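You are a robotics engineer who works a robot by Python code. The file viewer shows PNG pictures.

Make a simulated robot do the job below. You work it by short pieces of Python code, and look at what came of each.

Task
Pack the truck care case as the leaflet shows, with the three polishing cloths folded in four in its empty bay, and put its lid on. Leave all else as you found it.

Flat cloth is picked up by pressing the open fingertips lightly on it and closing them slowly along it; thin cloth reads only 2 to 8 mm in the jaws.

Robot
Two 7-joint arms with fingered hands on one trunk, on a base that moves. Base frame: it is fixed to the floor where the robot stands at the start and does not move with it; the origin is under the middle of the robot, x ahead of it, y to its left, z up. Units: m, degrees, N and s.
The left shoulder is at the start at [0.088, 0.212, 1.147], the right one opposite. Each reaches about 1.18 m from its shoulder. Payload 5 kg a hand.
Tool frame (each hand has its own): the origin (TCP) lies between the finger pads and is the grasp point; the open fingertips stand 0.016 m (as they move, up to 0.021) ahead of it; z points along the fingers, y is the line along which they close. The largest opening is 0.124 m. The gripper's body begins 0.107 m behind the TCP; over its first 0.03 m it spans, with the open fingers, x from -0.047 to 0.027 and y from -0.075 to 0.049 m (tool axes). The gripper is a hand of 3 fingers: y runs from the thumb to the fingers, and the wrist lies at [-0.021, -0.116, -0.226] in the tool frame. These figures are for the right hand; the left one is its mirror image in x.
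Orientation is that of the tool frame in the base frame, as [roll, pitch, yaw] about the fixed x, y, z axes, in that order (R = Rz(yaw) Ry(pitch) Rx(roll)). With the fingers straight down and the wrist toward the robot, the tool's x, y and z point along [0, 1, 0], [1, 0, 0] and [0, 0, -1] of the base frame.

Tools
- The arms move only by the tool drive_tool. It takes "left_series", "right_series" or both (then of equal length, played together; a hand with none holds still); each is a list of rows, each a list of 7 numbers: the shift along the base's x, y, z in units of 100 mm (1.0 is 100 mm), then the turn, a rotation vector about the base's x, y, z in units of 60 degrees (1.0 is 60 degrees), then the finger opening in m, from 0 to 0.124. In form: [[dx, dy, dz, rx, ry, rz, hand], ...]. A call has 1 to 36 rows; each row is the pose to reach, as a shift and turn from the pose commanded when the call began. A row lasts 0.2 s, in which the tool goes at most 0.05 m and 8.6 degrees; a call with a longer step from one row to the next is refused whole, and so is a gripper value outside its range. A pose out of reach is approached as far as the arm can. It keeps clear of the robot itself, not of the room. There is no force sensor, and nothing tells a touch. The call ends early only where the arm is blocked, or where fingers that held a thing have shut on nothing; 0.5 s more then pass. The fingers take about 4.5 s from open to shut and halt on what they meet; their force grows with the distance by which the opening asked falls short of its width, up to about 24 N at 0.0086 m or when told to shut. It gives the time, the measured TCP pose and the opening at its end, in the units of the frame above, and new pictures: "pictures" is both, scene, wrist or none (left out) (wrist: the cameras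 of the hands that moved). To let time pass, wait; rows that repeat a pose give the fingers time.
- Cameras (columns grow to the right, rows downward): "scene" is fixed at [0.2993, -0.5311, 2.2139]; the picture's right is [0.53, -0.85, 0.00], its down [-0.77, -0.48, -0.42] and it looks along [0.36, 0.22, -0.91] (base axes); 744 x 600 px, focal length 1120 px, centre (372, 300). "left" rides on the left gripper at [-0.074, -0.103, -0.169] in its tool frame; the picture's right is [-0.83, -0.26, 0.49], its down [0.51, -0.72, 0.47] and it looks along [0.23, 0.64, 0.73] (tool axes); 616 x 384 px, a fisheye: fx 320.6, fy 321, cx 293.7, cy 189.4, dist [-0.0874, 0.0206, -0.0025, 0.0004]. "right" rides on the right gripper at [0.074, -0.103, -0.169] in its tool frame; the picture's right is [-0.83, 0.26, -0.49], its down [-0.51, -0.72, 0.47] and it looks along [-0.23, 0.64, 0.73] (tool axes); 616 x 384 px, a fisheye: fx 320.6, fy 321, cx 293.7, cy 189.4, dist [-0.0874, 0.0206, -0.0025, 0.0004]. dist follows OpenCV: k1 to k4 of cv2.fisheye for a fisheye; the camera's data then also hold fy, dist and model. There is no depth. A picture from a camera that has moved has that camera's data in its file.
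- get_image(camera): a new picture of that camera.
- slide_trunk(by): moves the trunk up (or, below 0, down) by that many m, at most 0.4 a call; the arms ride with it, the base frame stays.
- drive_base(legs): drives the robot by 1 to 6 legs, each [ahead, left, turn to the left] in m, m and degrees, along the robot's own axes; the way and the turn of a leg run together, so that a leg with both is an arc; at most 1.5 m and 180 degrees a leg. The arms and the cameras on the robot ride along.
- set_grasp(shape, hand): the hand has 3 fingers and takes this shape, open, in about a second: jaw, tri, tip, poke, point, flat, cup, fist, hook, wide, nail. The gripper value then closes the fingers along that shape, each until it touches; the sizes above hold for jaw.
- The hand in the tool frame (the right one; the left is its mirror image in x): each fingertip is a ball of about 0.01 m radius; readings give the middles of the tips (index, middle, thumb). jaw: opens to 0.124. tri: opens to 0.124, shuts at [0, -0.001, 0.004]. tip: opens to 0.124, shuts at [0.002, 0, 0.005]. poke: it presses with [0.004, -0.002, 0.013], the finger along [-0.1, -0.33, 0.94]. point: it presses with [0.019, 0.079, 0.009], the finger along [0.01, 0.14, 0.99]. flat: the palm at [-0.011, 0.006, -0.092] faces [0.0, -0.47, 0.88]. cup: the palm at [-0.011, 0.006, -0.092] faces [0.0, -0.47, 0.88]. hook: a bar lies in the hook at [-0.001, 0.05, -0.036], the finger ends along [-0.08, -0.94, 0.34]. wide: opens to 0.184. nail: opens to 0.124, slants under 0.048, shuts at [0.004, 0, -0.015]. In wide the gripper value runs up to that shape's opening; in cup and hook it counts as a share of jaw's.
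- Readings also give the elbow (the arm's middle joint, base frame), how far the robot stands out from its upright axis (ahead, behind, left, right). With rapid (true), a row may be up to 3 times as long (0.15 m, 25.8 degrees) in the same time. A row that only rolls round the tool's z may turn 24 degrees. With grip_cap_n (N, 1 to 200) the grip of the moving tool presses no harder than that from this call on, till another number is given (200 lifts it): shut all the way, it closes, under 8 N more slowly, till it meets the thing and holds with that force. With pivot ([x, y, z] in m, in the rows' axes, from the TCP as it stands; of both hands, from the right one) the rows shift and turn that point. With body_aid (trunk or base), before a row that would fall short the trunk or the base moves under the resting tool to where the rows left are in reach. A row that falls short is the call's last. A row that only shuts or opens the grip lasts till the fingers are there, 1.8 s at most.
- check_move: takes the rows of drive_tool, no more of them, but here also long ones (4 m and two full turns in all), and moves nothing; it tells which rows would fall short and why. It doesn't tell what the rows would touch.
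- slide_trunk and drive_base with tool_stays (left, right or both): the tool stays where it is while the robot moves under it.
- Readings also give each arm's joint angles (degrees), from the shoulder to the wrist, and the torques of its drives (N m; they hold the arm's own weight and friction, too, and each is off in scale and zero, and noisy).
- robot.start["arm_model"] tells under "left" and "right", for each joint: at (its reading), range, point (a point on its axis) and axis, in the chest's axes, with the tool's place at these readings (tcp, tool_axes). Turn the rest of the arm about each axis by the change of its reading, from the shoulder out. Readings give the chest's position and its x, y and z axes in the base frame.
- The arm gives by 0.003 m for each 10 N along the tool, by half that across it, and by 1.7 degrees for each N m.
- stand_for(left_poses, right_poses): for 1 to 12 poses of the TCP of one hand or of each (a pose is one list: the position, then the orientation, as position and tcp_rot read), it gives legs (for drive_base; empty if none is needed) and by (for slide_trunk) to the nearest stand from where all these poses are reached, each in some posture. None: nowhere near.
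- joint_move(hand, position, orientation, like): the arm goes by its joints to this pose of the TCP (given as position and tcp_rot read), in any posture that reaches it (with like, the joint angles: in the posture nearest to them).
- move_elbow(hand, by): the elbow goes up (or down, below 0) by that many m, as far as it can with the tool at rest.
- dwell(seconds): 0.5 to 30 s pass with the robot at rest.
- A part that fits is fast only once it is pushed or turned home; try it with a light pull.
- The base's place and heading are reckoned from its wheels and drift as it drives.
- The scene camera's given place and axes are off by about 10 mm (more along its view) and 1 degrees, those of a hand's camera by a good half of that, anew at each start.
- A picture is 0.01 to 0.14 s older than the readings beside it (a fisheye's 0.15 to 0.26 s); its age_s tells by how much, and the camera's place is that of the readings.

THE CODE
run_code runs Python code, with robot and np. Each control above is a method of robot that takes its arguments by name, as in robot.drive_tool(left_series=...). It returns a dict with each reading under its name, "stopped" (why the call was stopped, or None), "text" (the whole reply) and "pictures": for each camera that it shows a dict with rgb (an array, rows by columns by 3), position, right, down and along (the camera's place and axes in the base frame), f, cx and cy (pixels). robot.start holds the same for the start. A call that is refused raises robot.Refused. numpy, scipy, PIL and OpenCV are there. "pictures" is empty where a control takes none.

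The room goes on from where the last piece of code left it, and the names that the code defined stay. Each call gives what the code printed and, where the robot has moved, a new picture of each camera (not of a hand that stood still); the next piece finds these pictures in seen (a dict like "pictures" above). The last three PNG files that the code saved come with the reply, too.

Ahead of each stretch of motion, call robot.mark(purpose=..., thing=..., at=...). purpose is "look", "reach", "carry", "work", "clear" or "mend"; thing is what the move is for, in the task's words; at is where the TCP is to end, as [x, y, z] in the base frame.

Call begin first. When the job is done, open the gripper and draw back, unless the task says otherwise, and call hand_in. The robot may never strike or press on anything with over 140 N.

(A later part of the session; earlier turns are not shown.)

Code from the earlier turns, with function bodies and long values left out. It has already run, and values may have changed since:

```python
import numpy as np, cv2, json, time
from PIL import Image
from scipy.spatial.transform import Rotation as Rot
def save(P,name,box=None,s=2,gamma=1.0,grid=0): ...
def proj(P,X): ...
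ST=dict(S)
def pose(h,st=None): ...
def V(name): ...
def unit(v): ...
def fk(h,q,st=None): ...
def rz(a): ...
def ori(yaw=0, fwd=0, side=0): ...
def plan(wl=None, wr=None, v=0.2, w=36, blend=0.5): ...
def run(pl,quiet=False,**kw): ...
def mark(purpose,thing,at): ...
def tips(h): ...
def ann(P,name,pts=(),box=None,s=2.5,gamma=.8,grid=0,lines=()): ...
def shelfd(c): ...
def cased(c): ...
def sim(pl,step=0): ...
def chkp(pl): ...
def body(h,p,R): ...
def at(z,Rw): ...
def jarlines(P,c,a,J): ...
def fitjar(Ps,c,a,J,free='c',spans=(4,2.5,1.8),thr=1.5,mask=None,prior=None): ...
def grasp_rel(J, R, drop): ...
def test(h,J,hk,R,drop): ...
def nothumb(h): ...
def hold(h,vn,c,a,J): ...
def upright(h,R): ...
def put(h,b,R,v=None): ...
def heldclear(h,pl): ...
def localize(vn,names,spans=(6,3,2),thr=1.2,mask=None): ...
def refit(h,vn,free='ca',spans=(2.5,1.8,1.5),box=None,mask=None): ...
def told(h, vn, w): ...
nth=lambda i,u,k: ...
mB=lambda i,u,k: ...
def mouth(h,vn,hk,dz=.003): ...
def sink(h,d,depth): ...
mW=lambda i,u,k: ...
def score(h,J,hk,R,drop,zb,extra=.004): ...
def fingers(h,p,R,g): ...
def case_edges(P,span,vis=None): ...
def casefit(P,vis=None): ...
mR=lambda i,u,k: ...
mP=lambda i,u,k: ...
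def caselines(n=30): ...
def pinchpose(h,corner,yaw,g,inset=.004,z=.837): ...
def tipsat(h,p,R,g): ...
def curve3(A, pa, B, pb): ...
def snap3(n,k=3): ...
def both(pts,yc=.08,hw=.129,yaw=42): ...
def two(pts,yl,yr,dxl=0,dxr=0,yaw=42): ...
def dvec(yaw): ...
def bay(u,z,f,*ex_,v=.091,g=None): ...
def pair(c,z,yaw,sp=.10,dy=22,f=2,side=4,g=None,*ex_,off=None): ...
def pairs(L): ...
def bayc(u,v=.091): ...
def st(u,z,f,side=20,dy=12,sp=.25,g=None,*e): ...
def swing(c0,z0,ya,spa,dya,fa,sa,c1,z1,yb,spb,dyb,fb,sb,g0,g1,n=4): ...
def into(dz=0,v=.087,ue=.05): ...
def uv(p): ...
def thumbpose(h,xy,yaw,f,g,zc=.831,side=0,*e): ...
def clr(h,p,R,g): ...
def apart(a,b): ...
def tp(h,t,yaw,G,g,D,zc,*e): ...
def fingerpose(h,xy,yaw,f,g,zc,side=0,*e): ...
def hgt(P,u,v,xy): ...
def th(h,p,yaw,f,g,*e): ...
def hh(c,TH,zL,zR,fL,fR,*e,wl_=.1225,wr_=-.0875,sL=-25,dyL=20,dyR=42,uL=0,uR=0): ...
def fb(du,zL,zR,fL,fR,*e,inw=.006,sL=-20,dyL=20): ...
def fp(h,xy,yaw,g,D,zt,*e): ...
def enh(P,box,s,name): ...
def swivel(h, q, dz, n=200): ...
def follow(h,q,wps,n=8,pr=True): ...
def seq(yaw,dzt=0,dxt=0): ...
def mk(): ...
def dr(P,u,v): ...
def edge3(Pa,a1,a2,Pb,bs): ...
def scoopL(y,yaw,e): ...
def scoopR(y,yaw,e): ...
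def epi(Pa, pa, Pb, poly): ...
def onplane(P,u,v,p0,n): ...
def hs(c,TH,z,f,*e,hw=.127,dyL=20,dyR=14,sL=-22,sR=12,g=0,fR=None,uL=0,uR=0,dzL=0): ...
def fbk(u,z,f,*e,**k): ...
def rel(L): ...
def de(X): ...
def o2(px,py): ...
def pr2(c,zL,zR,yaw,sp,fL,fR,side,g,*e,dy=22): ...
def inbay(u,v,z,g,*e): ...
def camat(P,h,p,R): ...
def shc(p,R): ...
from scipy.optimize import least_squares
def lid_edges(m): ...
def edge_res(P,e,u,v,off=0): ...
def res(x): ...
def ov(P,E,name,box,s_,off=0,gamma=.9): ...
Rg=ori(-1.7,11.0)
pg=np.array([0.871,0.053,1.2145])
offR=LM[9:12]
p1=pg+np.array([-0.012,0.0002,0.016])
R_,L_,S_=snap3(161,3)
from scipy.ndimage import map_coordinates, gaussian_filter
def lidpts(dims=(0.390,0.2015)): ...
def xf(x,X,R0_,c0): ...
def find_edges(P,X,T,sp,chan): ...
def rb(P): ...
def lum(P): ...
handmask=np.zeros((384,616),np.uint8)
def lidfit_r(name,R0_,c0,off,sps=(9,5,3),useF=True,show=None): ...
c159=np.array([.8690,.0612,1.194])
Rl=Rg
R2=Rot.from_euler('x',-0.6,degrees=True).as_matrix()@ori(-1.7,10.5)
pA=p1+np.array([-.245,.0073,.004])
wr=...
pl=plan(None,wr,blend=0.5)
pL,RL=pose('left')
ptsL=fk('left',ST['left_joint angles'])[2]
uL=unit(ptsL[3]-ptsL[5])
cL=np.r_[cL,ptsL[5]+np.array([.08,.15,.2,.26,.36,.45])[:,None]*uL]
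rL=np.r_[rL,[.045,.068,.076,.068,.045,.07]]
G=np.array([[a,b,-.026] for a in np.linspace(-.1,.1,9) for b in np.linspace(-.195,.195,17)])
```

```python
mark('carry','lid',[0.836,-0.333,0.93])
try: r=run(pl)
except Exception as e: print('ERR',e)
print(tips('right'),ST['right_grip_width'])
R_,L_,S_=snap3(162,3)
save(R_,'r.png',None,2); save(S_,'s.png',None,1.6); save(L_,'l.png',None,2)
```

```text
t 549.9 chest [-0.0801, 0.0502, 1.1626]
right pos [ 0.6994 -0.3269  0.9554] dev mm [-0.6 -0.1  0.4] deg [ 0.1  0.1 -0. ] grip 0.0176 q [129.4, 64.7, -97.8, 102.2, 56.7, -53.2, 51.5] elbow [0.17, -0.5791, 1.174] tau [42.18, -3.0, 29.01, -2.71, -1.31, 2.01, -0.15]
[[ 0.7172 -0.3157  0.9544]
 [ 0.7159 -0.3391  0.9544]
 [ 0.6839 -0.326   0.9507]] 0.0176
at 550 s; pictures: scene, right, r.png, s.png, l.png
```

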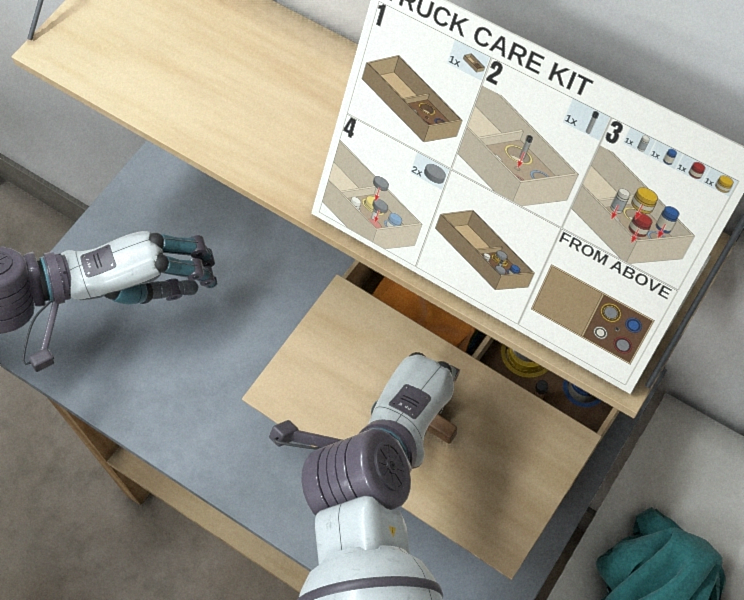

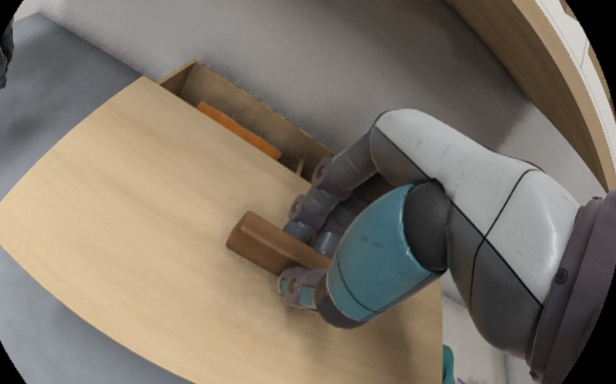

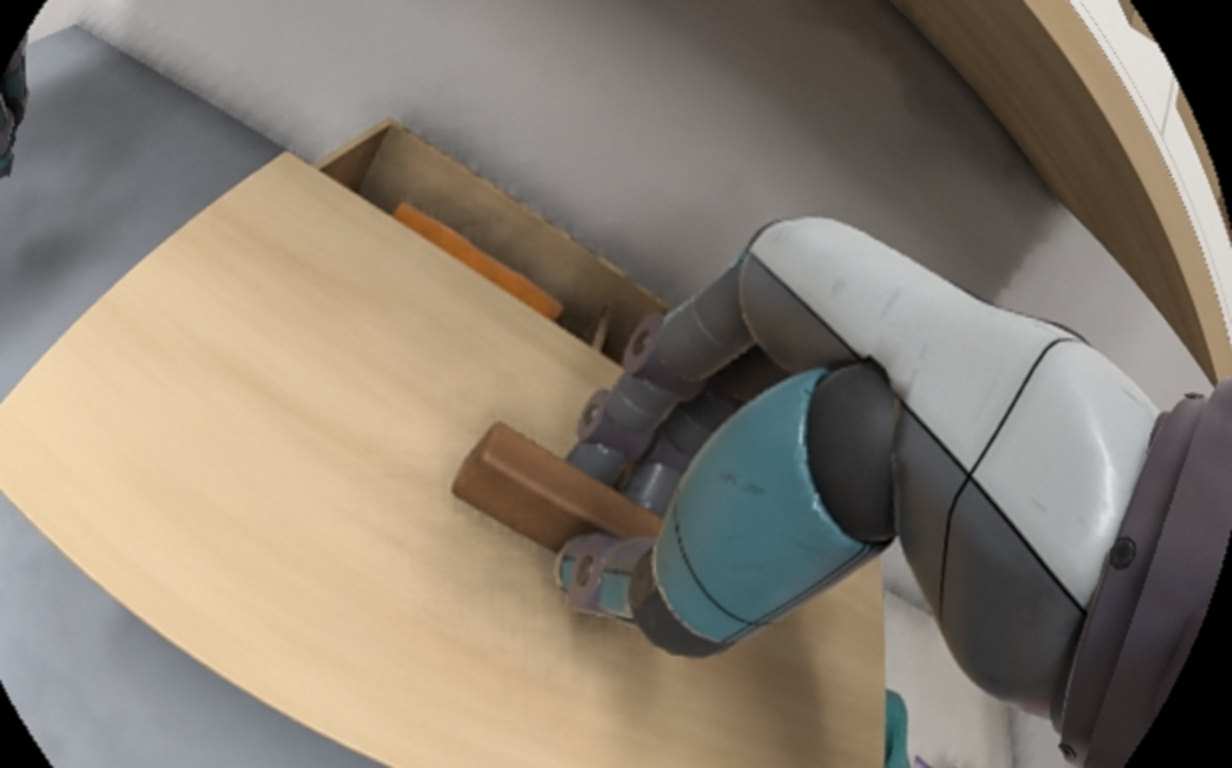

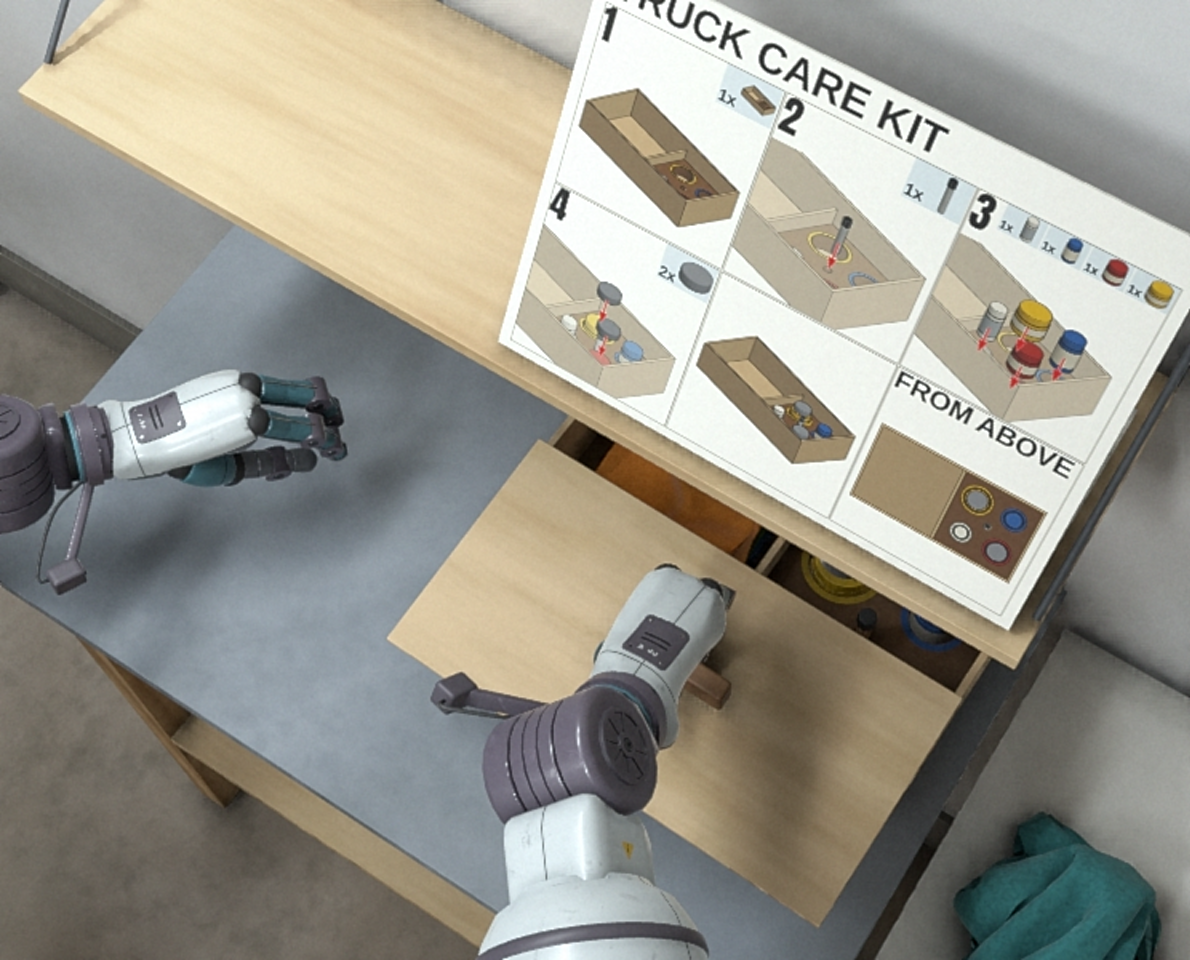

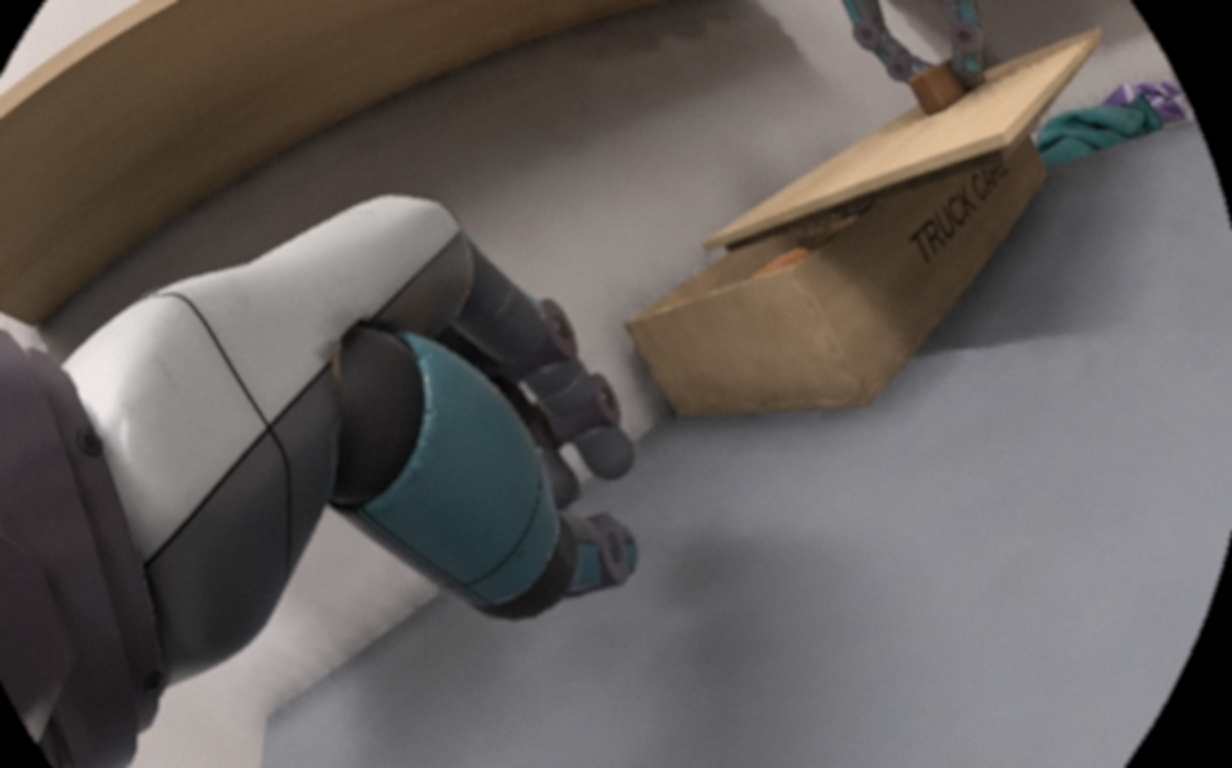

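```python
snap3(162,8)
R_,L_,S_=V('r162'),V('l162'),V('s162')
ann(L_,'l.png',box=(300,0,570,220),s=5,gamma=.7,grid=20)
ann(V('l159'),'l2.png',box=(300,0,570,220),s=5,gamma=.7,lines=caselines())
ann(V('s159'),'s.png',box=(290,230,670,530),s=3.5,gamma=.8,lines=caselines())
```

```text
at 550 s; pictures: l.png, l2.png, s.png
```

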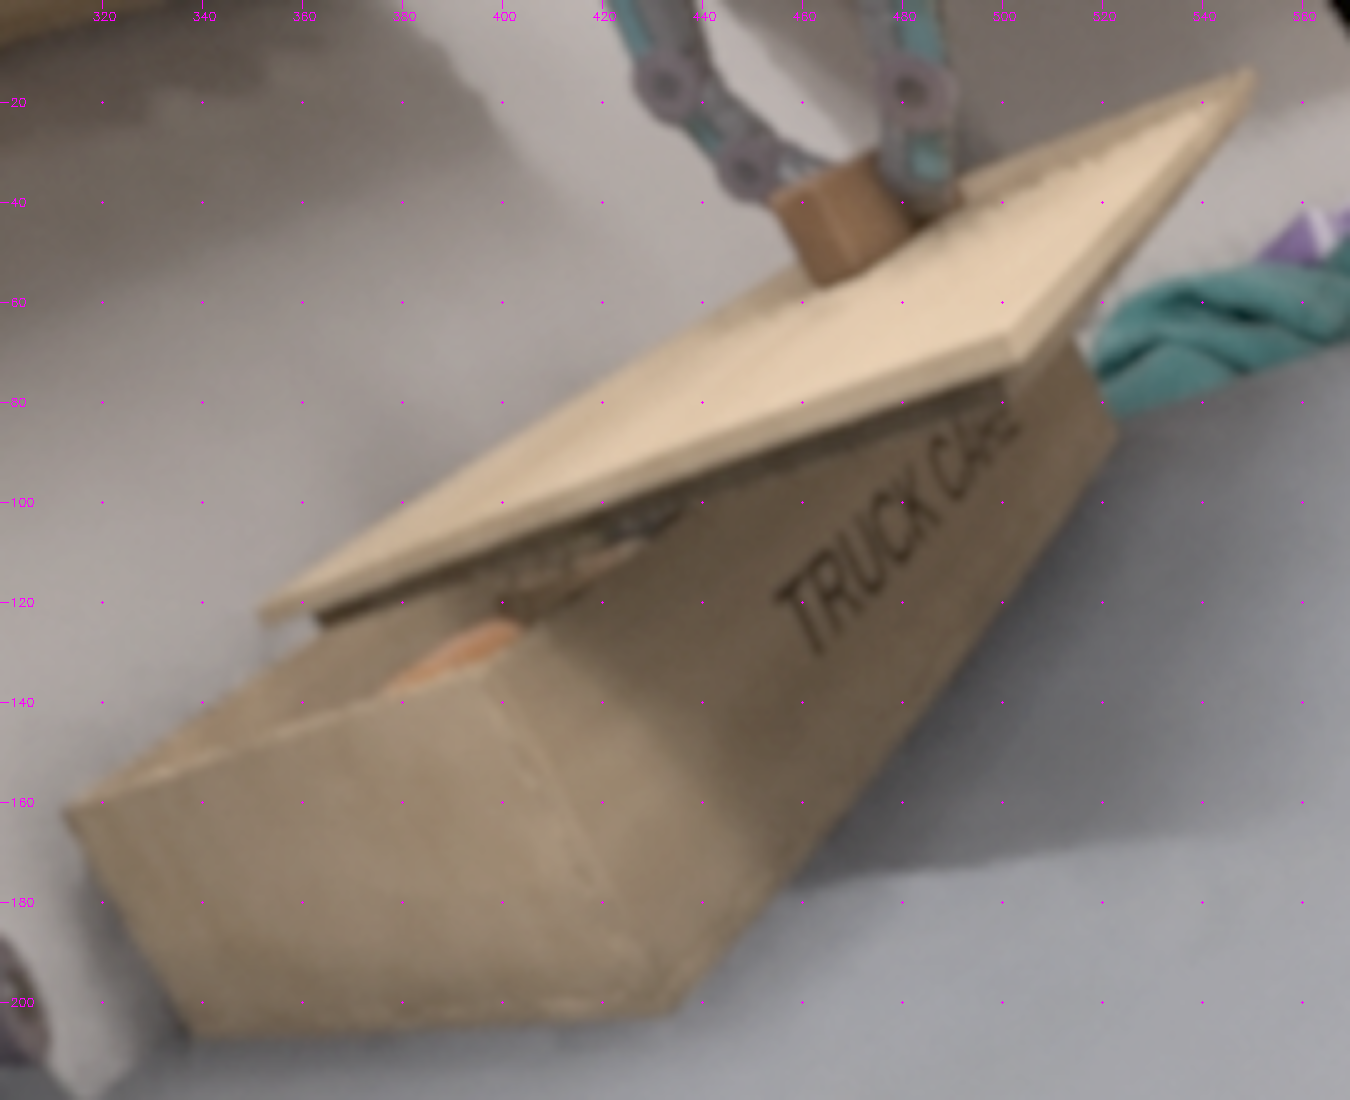

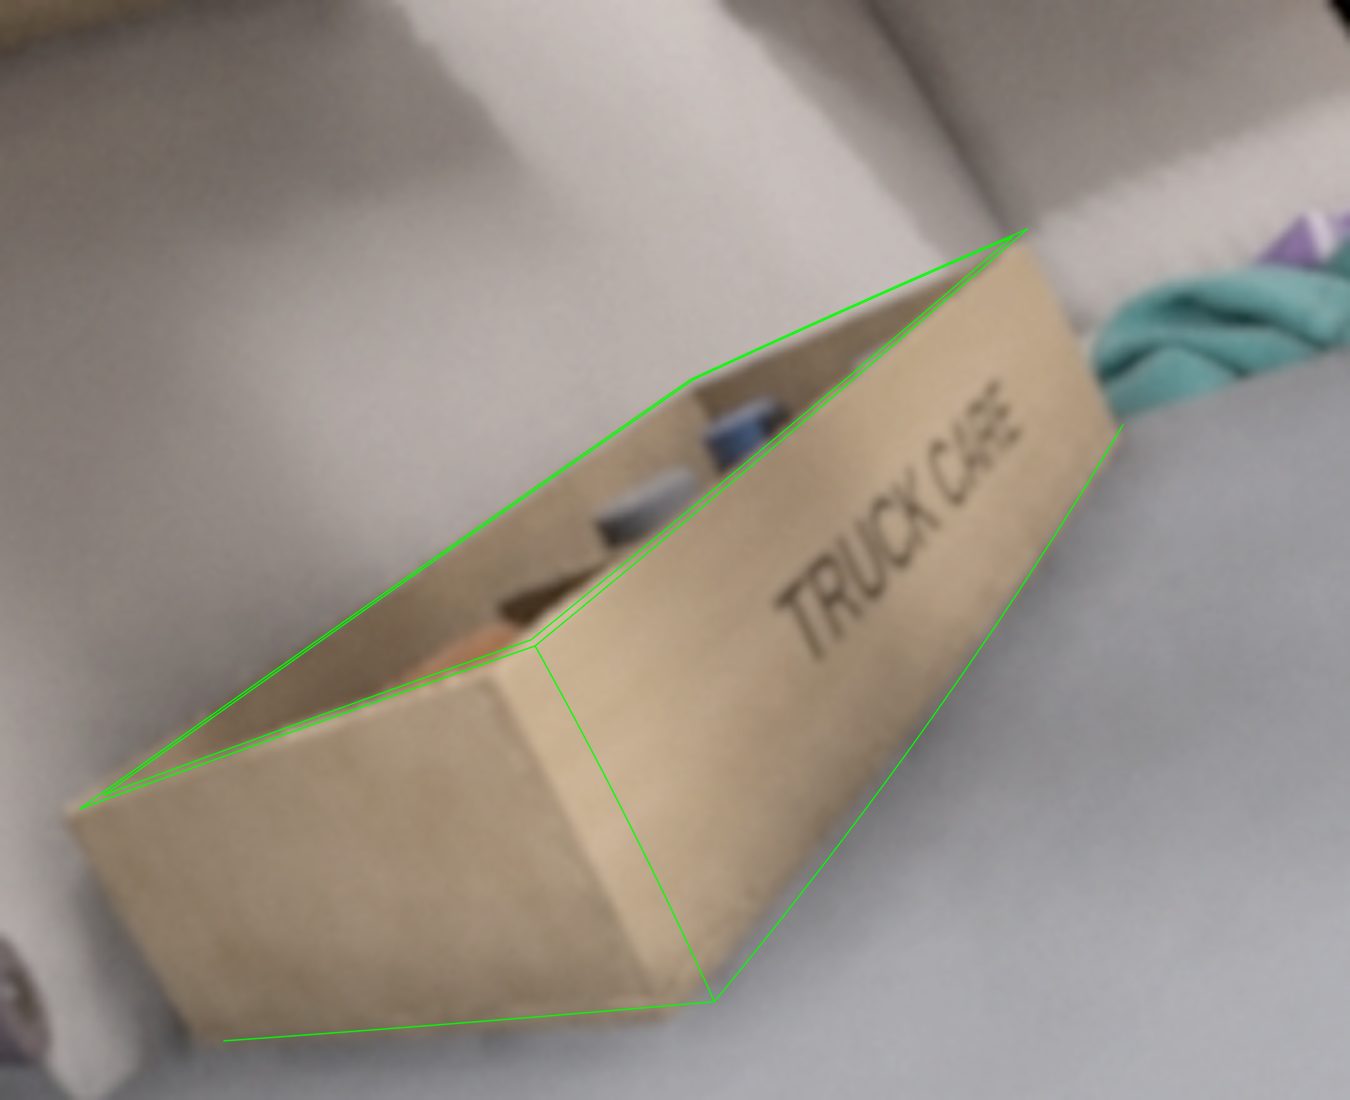

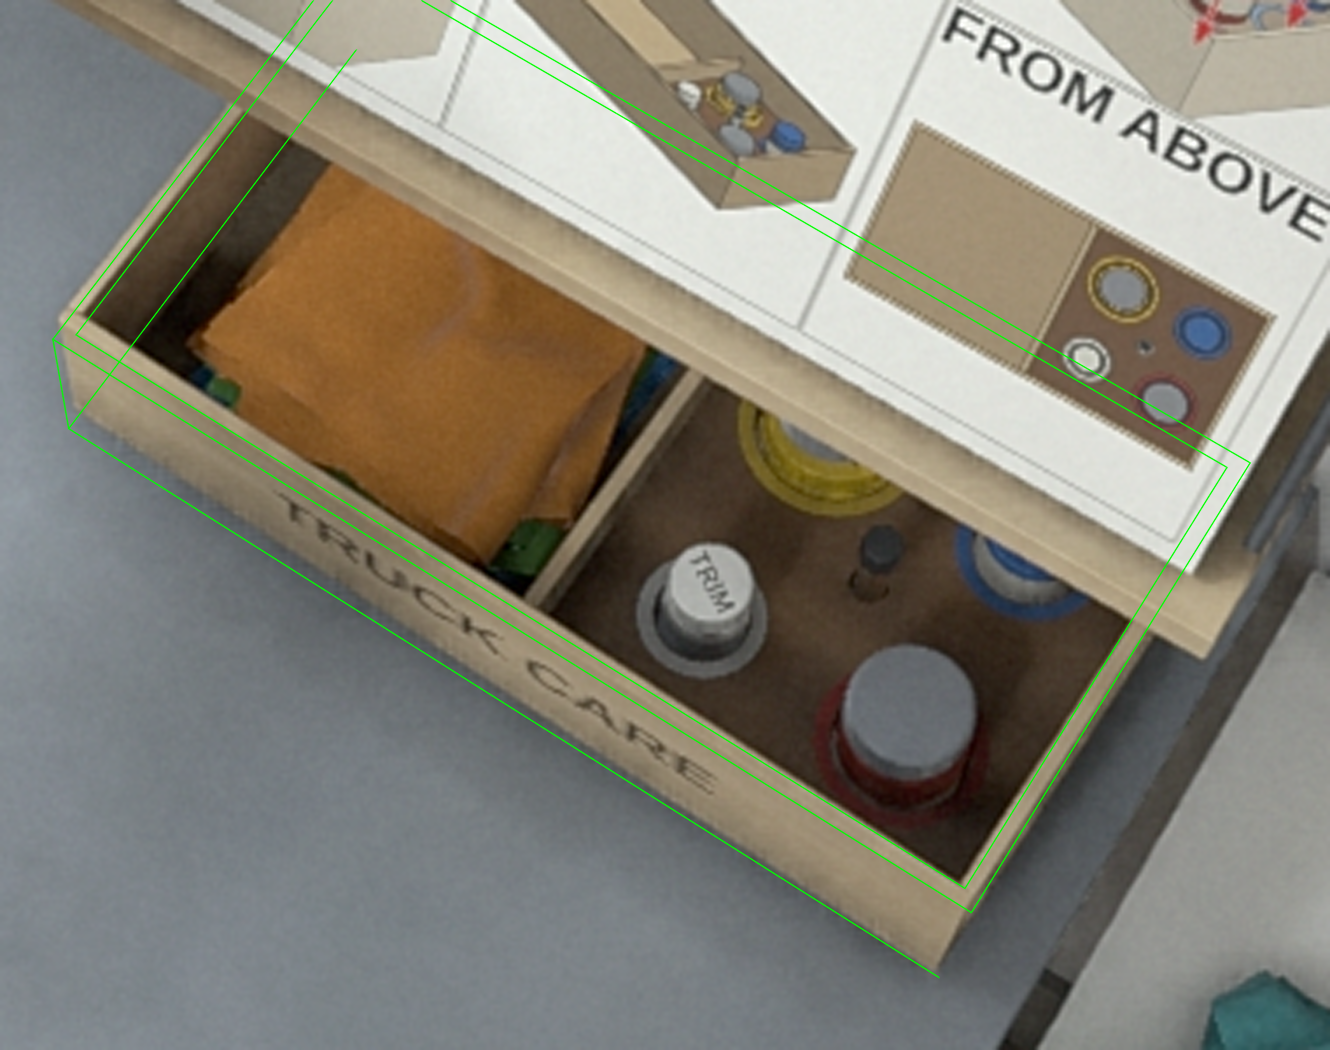

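```python
def camfix(P,d):
    P=dict(P); Rr=Rot.from_rotvec(d[3:]).as_matrix()
    P['position']=np.array(P['position'])+d[:3]
    for k in ('right','down','along'): P[k]=Rr@np.array(P[k])
    return P
CA,CB,CZ0,CZ1=.1005,.1946,.8208,.9053
def case_E(c):  # c: x,y,yaw(deg),a,b,z1,wall
    x,y,yaw,a,b,z1,w=c; Rz_=rz(yaw); P=lambda u,v,z:np.array([x,y,0])+Rz_@np.array([u,v,z]); ai,bi=a-w,b-w
    return dict(Fo=(P(-a,b,z1),P(-a,-b,z1)),Bo=(P(a,b,z1),P(a,-b,z1)),Lo=(P(-a,b,z1),P(a,b,z1)),Ro=(P(-a,-b,z1),P(a,-b,z1)),
      Fi=(P(-ai,bi,z1),P(-ai,-bi,z1)),Bi=(P(ai,bi,z1),P(ai,-bi,z1)),Li=(P(-ai,bi,z1),P(ai,bi,z1)),Ri=(P(-ai,-bi,z1),P(ai,-bi,z1)),
      Fb=(P(-a,b,CZ0),P(-a,-b,CZ0)),Lb=(P(-a,b,CZ0),P(a,b,CZ0)),FLv=(P(-a,b,CZ0),P(-a,b,z1)),BLv=(P(a,b,CZ0),P(a,b,z1)),FRv=(P(-a,-b,CZ0),P(-a,-b,z1)),BLi=(P(ai,bi,CZ0),P(ai,bi,z1)))
def lid_E(l,d):  # l: x,y,z(top),roll,pitch,yaw ; d: a,b,t,inset,depth
    Rl=Rot.from_euler('xyz',l[3:],degrees=True).as_matrix(); a,b,t,ins,dp=d; P=lambda u,v,z:np.array(l[:3])+Rl@np.array([u,v,z]); ai,bi=a-ins,b-ins; zp=-t-dp
    return dict(Ft=(P(-a,b,0),P(-a,-b,0)),Bt=(P(a,b,0),P(a,-b,0)),Lt=(P(-a,b,0),P(a,b,0)),Rt=(P(-a,-b,0),P(a,-b,0)),
      Fu=(P(-a,b,-t),P(-a,-b,-t)),Lu=(P(-a,b,-t),P(a,b,-t)),Ru=(P(-a,-b,-t),P(a,-b,-t)),Lp=(P(-ai,bi,zp),P(ai,bi,zp)),Fp=(P(-ai,bi,zp),P(-ai,-bi,zp)),
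      BLp=(P(ai,bi,zp),P(ai,bi,-t)),FLp=(P(-ai,bi,zp),P(-ai,bi,-t)),FLv=(P(-a,b,-t),P(-a,b,0)),BLv=(P(a,b,-t),P(a,b,0)),FRv=(P(-a,-b,-t),P(-a,-b,0)))
def drawE(P,Es,name,box,s,gamma=.75,dots=()):
    save(P,name,box,s,gamma); im=np.array(Image.open(name)); o=np.array(box[:2])
    for E,col in Es:
        for A,B in E.values():
            n=max(3,int(np.linalg.norm(B-A)/.004)); u=(proj(P,A+np.linspace(0,1,n)[:,None]*(B-A))-o+.5)*s
            for w in u: cv2.circle(im,(int(round(w[0]*16)),int(round(w[1]*16))),14,col,-1,cv2.LINE_AA,4)
    for w in dots: w=(w-o+.5)*s; cv2.circle(im,(int(w[0]),int(w[1])),2,(0,0,255),-1)
    Image.fromarray(im).save(name)
def sample(P,E,k,t0,t1,n,sp,ch):
    A,B=E[k]; t=np.linspace(t0,t1,n); X=A+t[:,None]*(B-A)
    e,nn,st=find_edges(P,X,np.tile(unit(B-A),(n,1)),sp,ch); return t,e,nn,st
# case from the scene picture
Ps=V('s159'); chs={'l':lum(Ps),'c':rb(Ps)}
c=np.array([.8353+.003,-.3261,-3.5,CA,CB,CZ1,.0062])
spec=[('Fi',.05,.95,40,'l'),('Li',.05,.4,12,'l'),('Lo',.03,.4,12,'c'),('Ri',.05,.55,16,'l'),('Fb',.05,.95,30,'c')]
for sp in (3,2,1.5):
    E=case_E(c); S=[(k,)+sample(Ps,E,k,t0,t1,n,sp,chs[ch]) for k,t0,t1,n,ch in spec]
    def res(x):
        E=case_E(np.r_[x,c[3:]]); return np.concatenate([((proj(Ps,E[k][0]+t[:,None]*(E[k][1]-E[k][0]))-e)*nn).sum(1) for k,t,e,nn,st in S])
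    so=least_squares(res,c[:3],loss='cauchy',f_scale=.4,x_scale=[.001,.001,.3]); c[:3]=so.x
i=0
for k,t,*_ in S: print(k,np.median(so.fun[i:i+len(t)]).round(2),np.std(so.fun[i:i+len(t)]).round(2)); i+=len(t)
print(c); CASE=c.copy()
drawE(Ps,[(case_E(c),(0,255,0))],'s.png',(290,230,670,530),3.5)
drawE(V('l159'),[(case_E(c),(0,255,0))],'l.png',(300,0,570,220),5)
drawE(V('r162'),[(case_E(c),(0,255,0))],'r.png',(130,40,360,200),5)
```

```text
Fi -0.12 0.1
Li 0.17 0.05
Lo 0.16 0.06
Ri -0.64 0.03
Fb 0.18 0.05
[ 0.8393 -0.3253 -3.7487  0.1005  0.1946  0.9053  0.0062]
at 550 s; pictures: s.png, l.png, r.png
```

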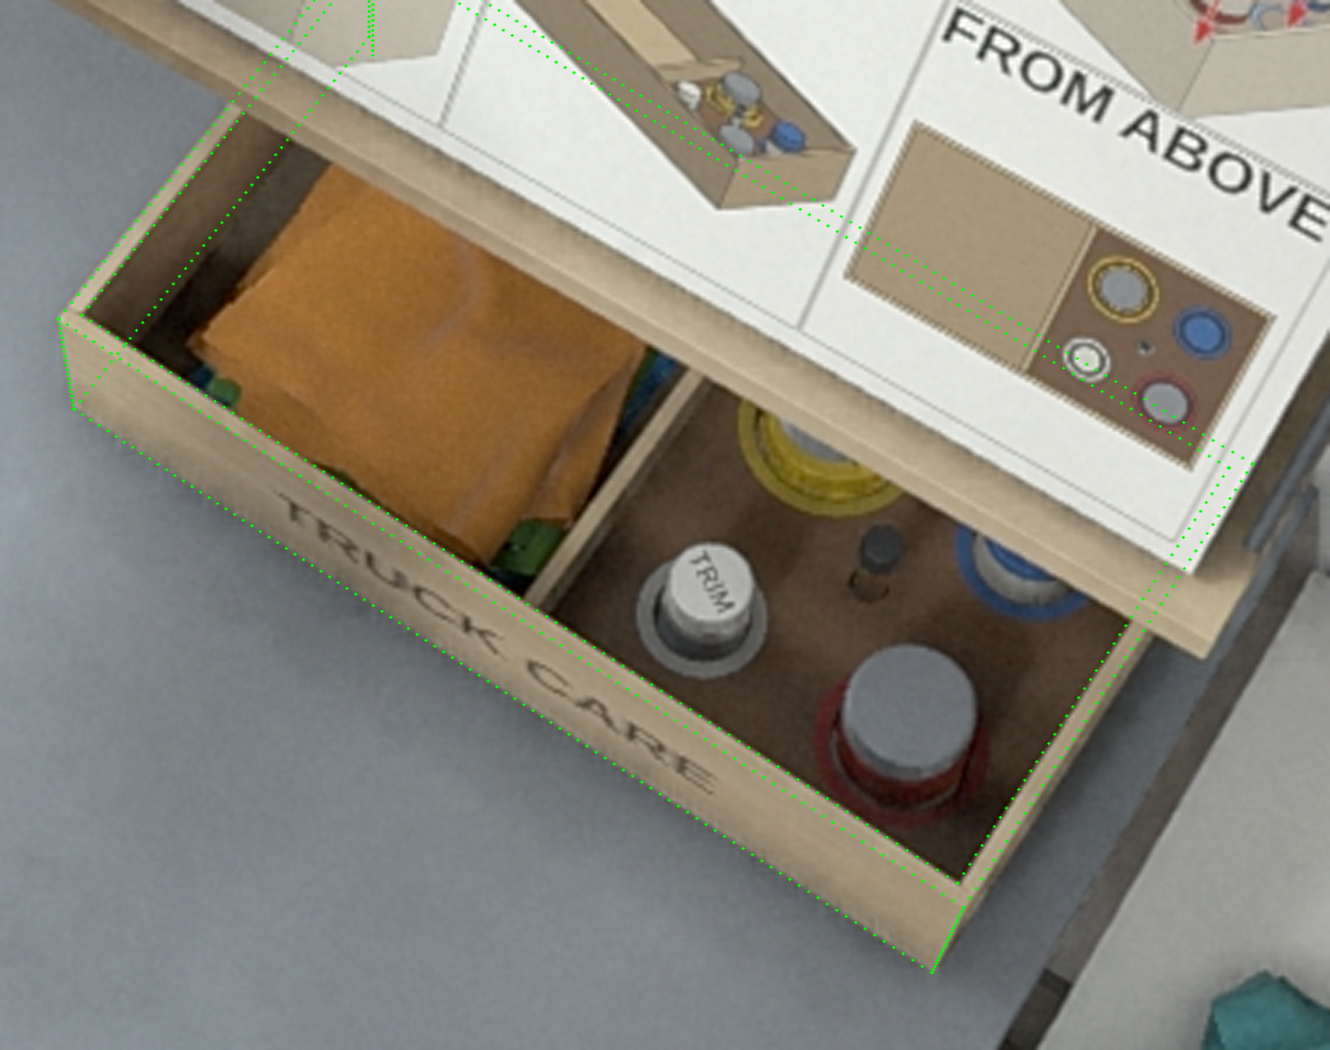

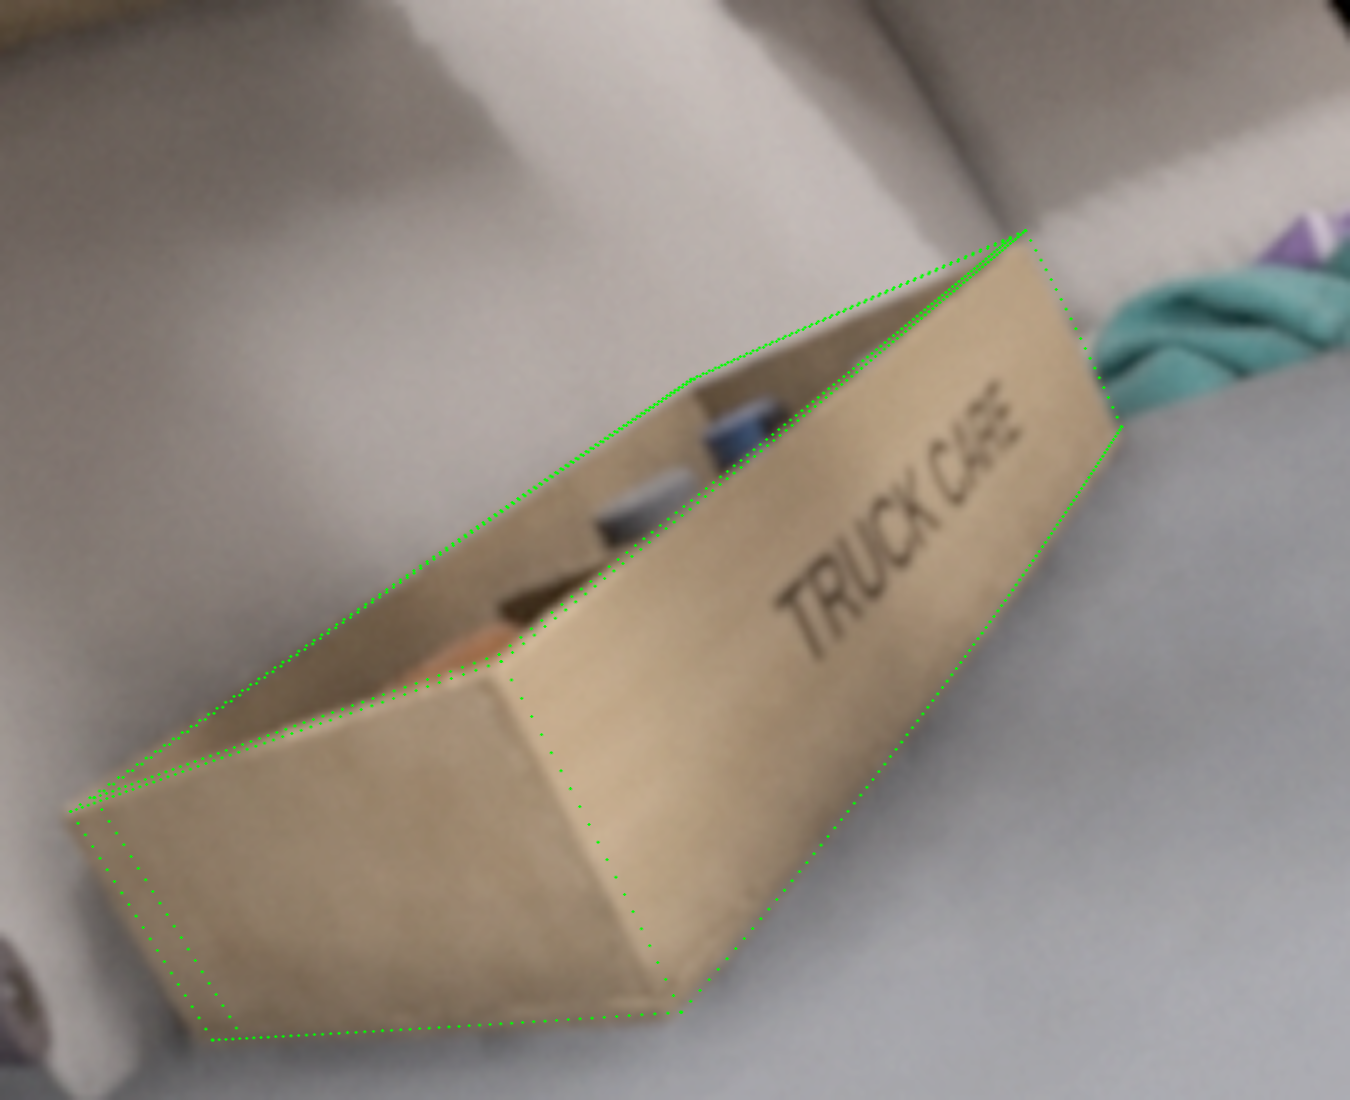

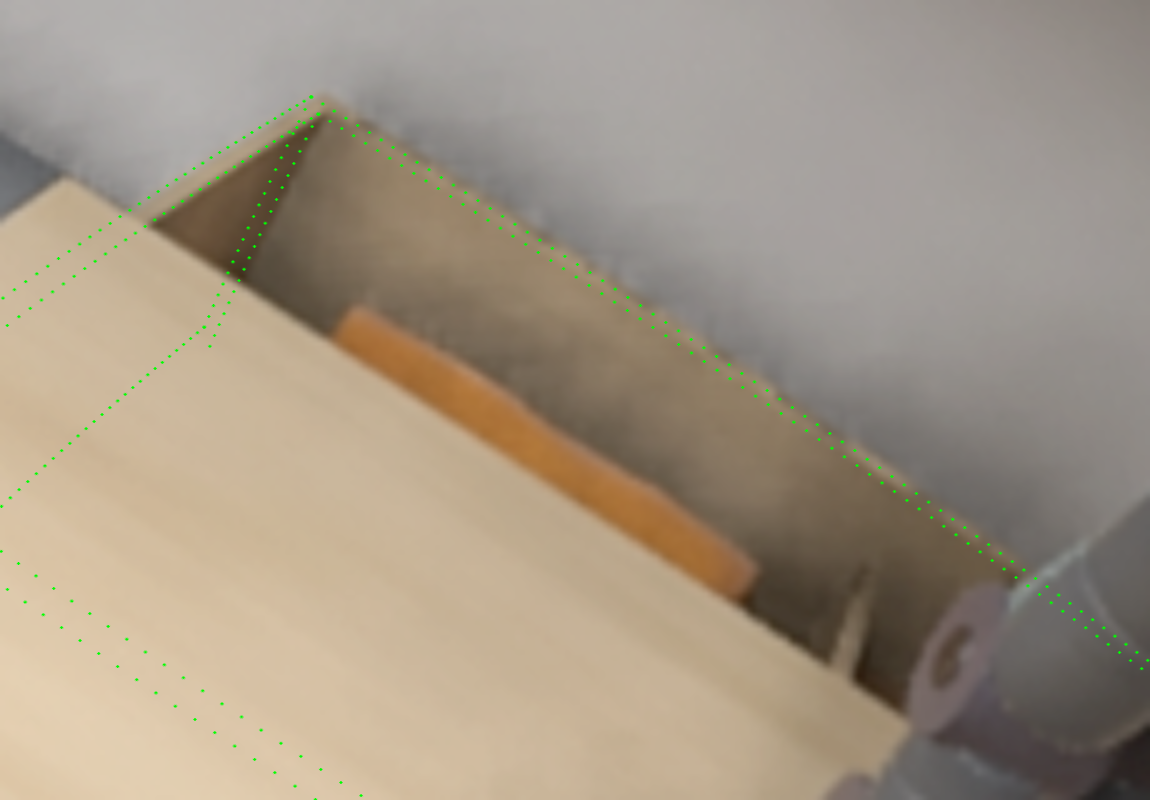

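```python
# params: case(7) lid(6) dims(5) camL(6) camR(6)
x0=np.r_[CASE,[.700,-.3195,.9345,0,-1.2,-2.6],[.1005,.1946,.005,.007,.006],np.zeros(6),np.zeros(6)]
sig=np.r_[[.01,.01,2,.002,.002,.0007,.001],[.02,.02,.02,3,3,3],[.002,.002,.002,.003,.004],[.003]*3+[.006]*3,[.003]*3+[.006]*3]
def unpack(x): return case_E(x[:7]),lid_E(x[7:13],x[13:18]),x[18:24],x[24:30]
SPEC={('s159','c'):[('Fi',.05,.95,30,'l'),('Li',.05,.4,10,'l'),('Lo',.03,.4,10,'c'),('Ri',.05,.55,12,'l'),('Fb',.05,.95,24,'c')],
 ('l159','c'):[('Bo',.1,.9,16,'c'),('Ro',.1,.9,10,'c'),('FRv',.1,.9,8,'c'),('Fb',.03,.9,20,'c'),('Lb',.1,.9,12,'c'),('BLv',.1,.9,10,'c'),('FLv',.2,.9,8,'l'),('Li',.4,.8,8,'l')],
 ('r162','c'):[('Bo',.03,.5,16,'c'),('Lo',.68,.95,8,'c'),('Li',.66,.95,8,'l')],
 ('s162','l'):[('Lt',.03,.95,20,'c'),('Bt',.05,.32,10,'l'),('Bt',.6,.93,12,'l'),('Rt',.03,.8,16,'c'),('Fu',.02,.1,4,'c'),('Fu',.7,.97,12,'c')],
 ('l162','l'):[('Bt',.03,.8,16,'c'),('Rt',.05,.7,10,'c'),('Fu',.45,.95,8,'c'),('Lu',.05,.85,16,'l'),('Lt',.05,.7,12,'l')],
 ('r162','l'):[('Lt',.05,.95,20,'c'),('Bt',.06,.45,16,'l'),('Fu',.03,.33,16,'c'),('Rt',.55,.85,12,'c')]}
def cams(x,names):
    _,_,dl,dr=unpack(x); return {n:(camfix(V0[n],dl) if n[0]=='l' else camfix(V0[n],dr) if n[0]=='r' else V0[n]) for n in names}
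def joint(x0,sig,SPEC,sps=(4,3,2,1.5),xs=None,verbose=True):
    global V0
    names={n for n,_ in SPEC}; V0={n:V(n) for n in names}; CH={n:{'l':lum(V0[n]),'c':rb(V0[n])} for n in names}
    x=x0.copy() if xs is None else xs.copy()
    for sp in sps:
        Ec,El,_,_=unpack(x); C=cams(x,names); S=[]
        for (n,o),L in SPEC.items():
            for k,t0,t1,m,ch in L: S.append((n,o,k)+sample(C[n],Ec if o=='c' else El,k,t0,t1,m,sp,CH[n][ch]))
        def res(x):
            Ec,El,_,_=unpack(x); C=cams(x,names); out=[]
            for n,o,k,t,e,nn,st in S:
                A,B=(Ec if o=='c' else El)[k]; out.append(((proj(C[n],A+t[:,None]*(B-A))-e)*nn).sum(1)/(.35*np.sqrt(len(t)/2.)))
            return np.concatenate(out+[(x-x0)/sig])
        so=least_squares(res,x,loss='soft_l1',f_scale=1,x_scale=sig); x=so.x
    i=0
    for n,o,k,t,e,nn,st in S:
        f=so.fun[i:i+len(t)]*(.35*np.sqrt(len(t)/2.)); i+=len(t)
        if verbose: print(n,o,k,'%.2f+-%.2f'%(np.median(f),np.std(f)),end=' | ')
    sd=np.sqrt(np.diag(np.linalg.inv(so.jac.T@so.jac))); print()
    for nm,a,b in (('case',0,7),('lid',7,13),('dims',13,18),('camL',18,24),('camR',24,30)): print(nm,x[a:b].round(4),'sd',sd[a:b].round(4))
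    return x,S
X162,S=joint(x0,sig,SPEC)
Ec,El,_,_=unpack(X162); C=cams(X162,['s162','l162','r162'])
dots=lambda n:np.concatenate([s[4] for s in S if s[0]==n])
drawE(C['s162'],[(El,(255,0,0))],'s.png',(230,250,640,590),3.2,dots=dots('s162'))
drawE(C['l162'],[(El,(255,0,0)),(Ec,(0,255,0))],'l.png',(300,0,570,220),5,dots=dots('l162'))
drawE(C['r162'],[(El,(255,0,0)),(Ec,(0,255,0))],'r.png',(0,30,480,384),2.8,dots=dots('r162'))
```

```text
s159 c Fi -0.10+-0.13 | s159 c Li -0.16+-0.06 | s159 c Lo 0.10+-0.07 | s159 c Ri -0.02+-0.07 | s159 c Fb 0.01+-0.08 | l159 c Bo 0.07+-0.17 | l159 c Ro 0.10+-0.15 | l159 c FRv 0.10+-0.14 | l159 c Fb 0.04+-0.12 | l159 c Lb 0.04+-0.14 | l159 c BLv -0.05+-0.09 | l159 c FLv 0.13+-0.08 | l159 c Li -0.08+-0.11 | r162 c Bo 0.07+-0.16 | r162 c Lo 0.00+-0.04 | r162 c Li -0.00+-0.07 | s162 l Lt 0.04+-0.22 | s162 l Bt -0.06+-0.07 | s162 l Bt 0.13+-0.03 | s162 l Rt 0.05+-0.14 | s162 l Fu 0.08+-0.04 | s162 l Fu -0.05+-0.05 | l162 l Bt 0.07+-0.32 | l162 l Rt -0.16+-0.29 | l162 l Fu -0.49+-0.26 | l162 l Lu 0.21+-0.74 | l162 l Lt -0.06+-0.52 | r162 l Lt 0.01+-0.25 | r162 l Bt -0.12+-0.07 | r162 l Fu 0.03+-0.35 | r162 l Rt -0.05+-0.25 | 
case [ 0.8406 -0.3257 -3.7946  0.1015  0.195   0.9054  0.0059] sd [0.0007 0.0002 0.1064 0.0007 0.0003 0.0004 0.0003]
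lid [ 0.7049 -0.3214  0.9346  0.167  -0.8562 -2.9803] sd [0.0002 0.0002 0.0006 0.0932 0.2022 0.0643]
dims [0.1022 0.1948 0.0081 0.007  0.006 ] sd [0.0002 0.0002 0.0003 0.003  0.004 ]
camL [-0.0003 -0.0018 -0.0025 -0.0111  0.0023 -0.0005] sd [0.0015 0.001  0.0012 0.0014 0.0029 0.0025]
camR [ 0.0021 -0.0001  0.0019  0.0011  0.0072  0.0034] sd [0.0008 0.0013 0.0011 0.003  0.0043 0.0029]
at 550 s; pictures: s.png, l.png, r.png
```

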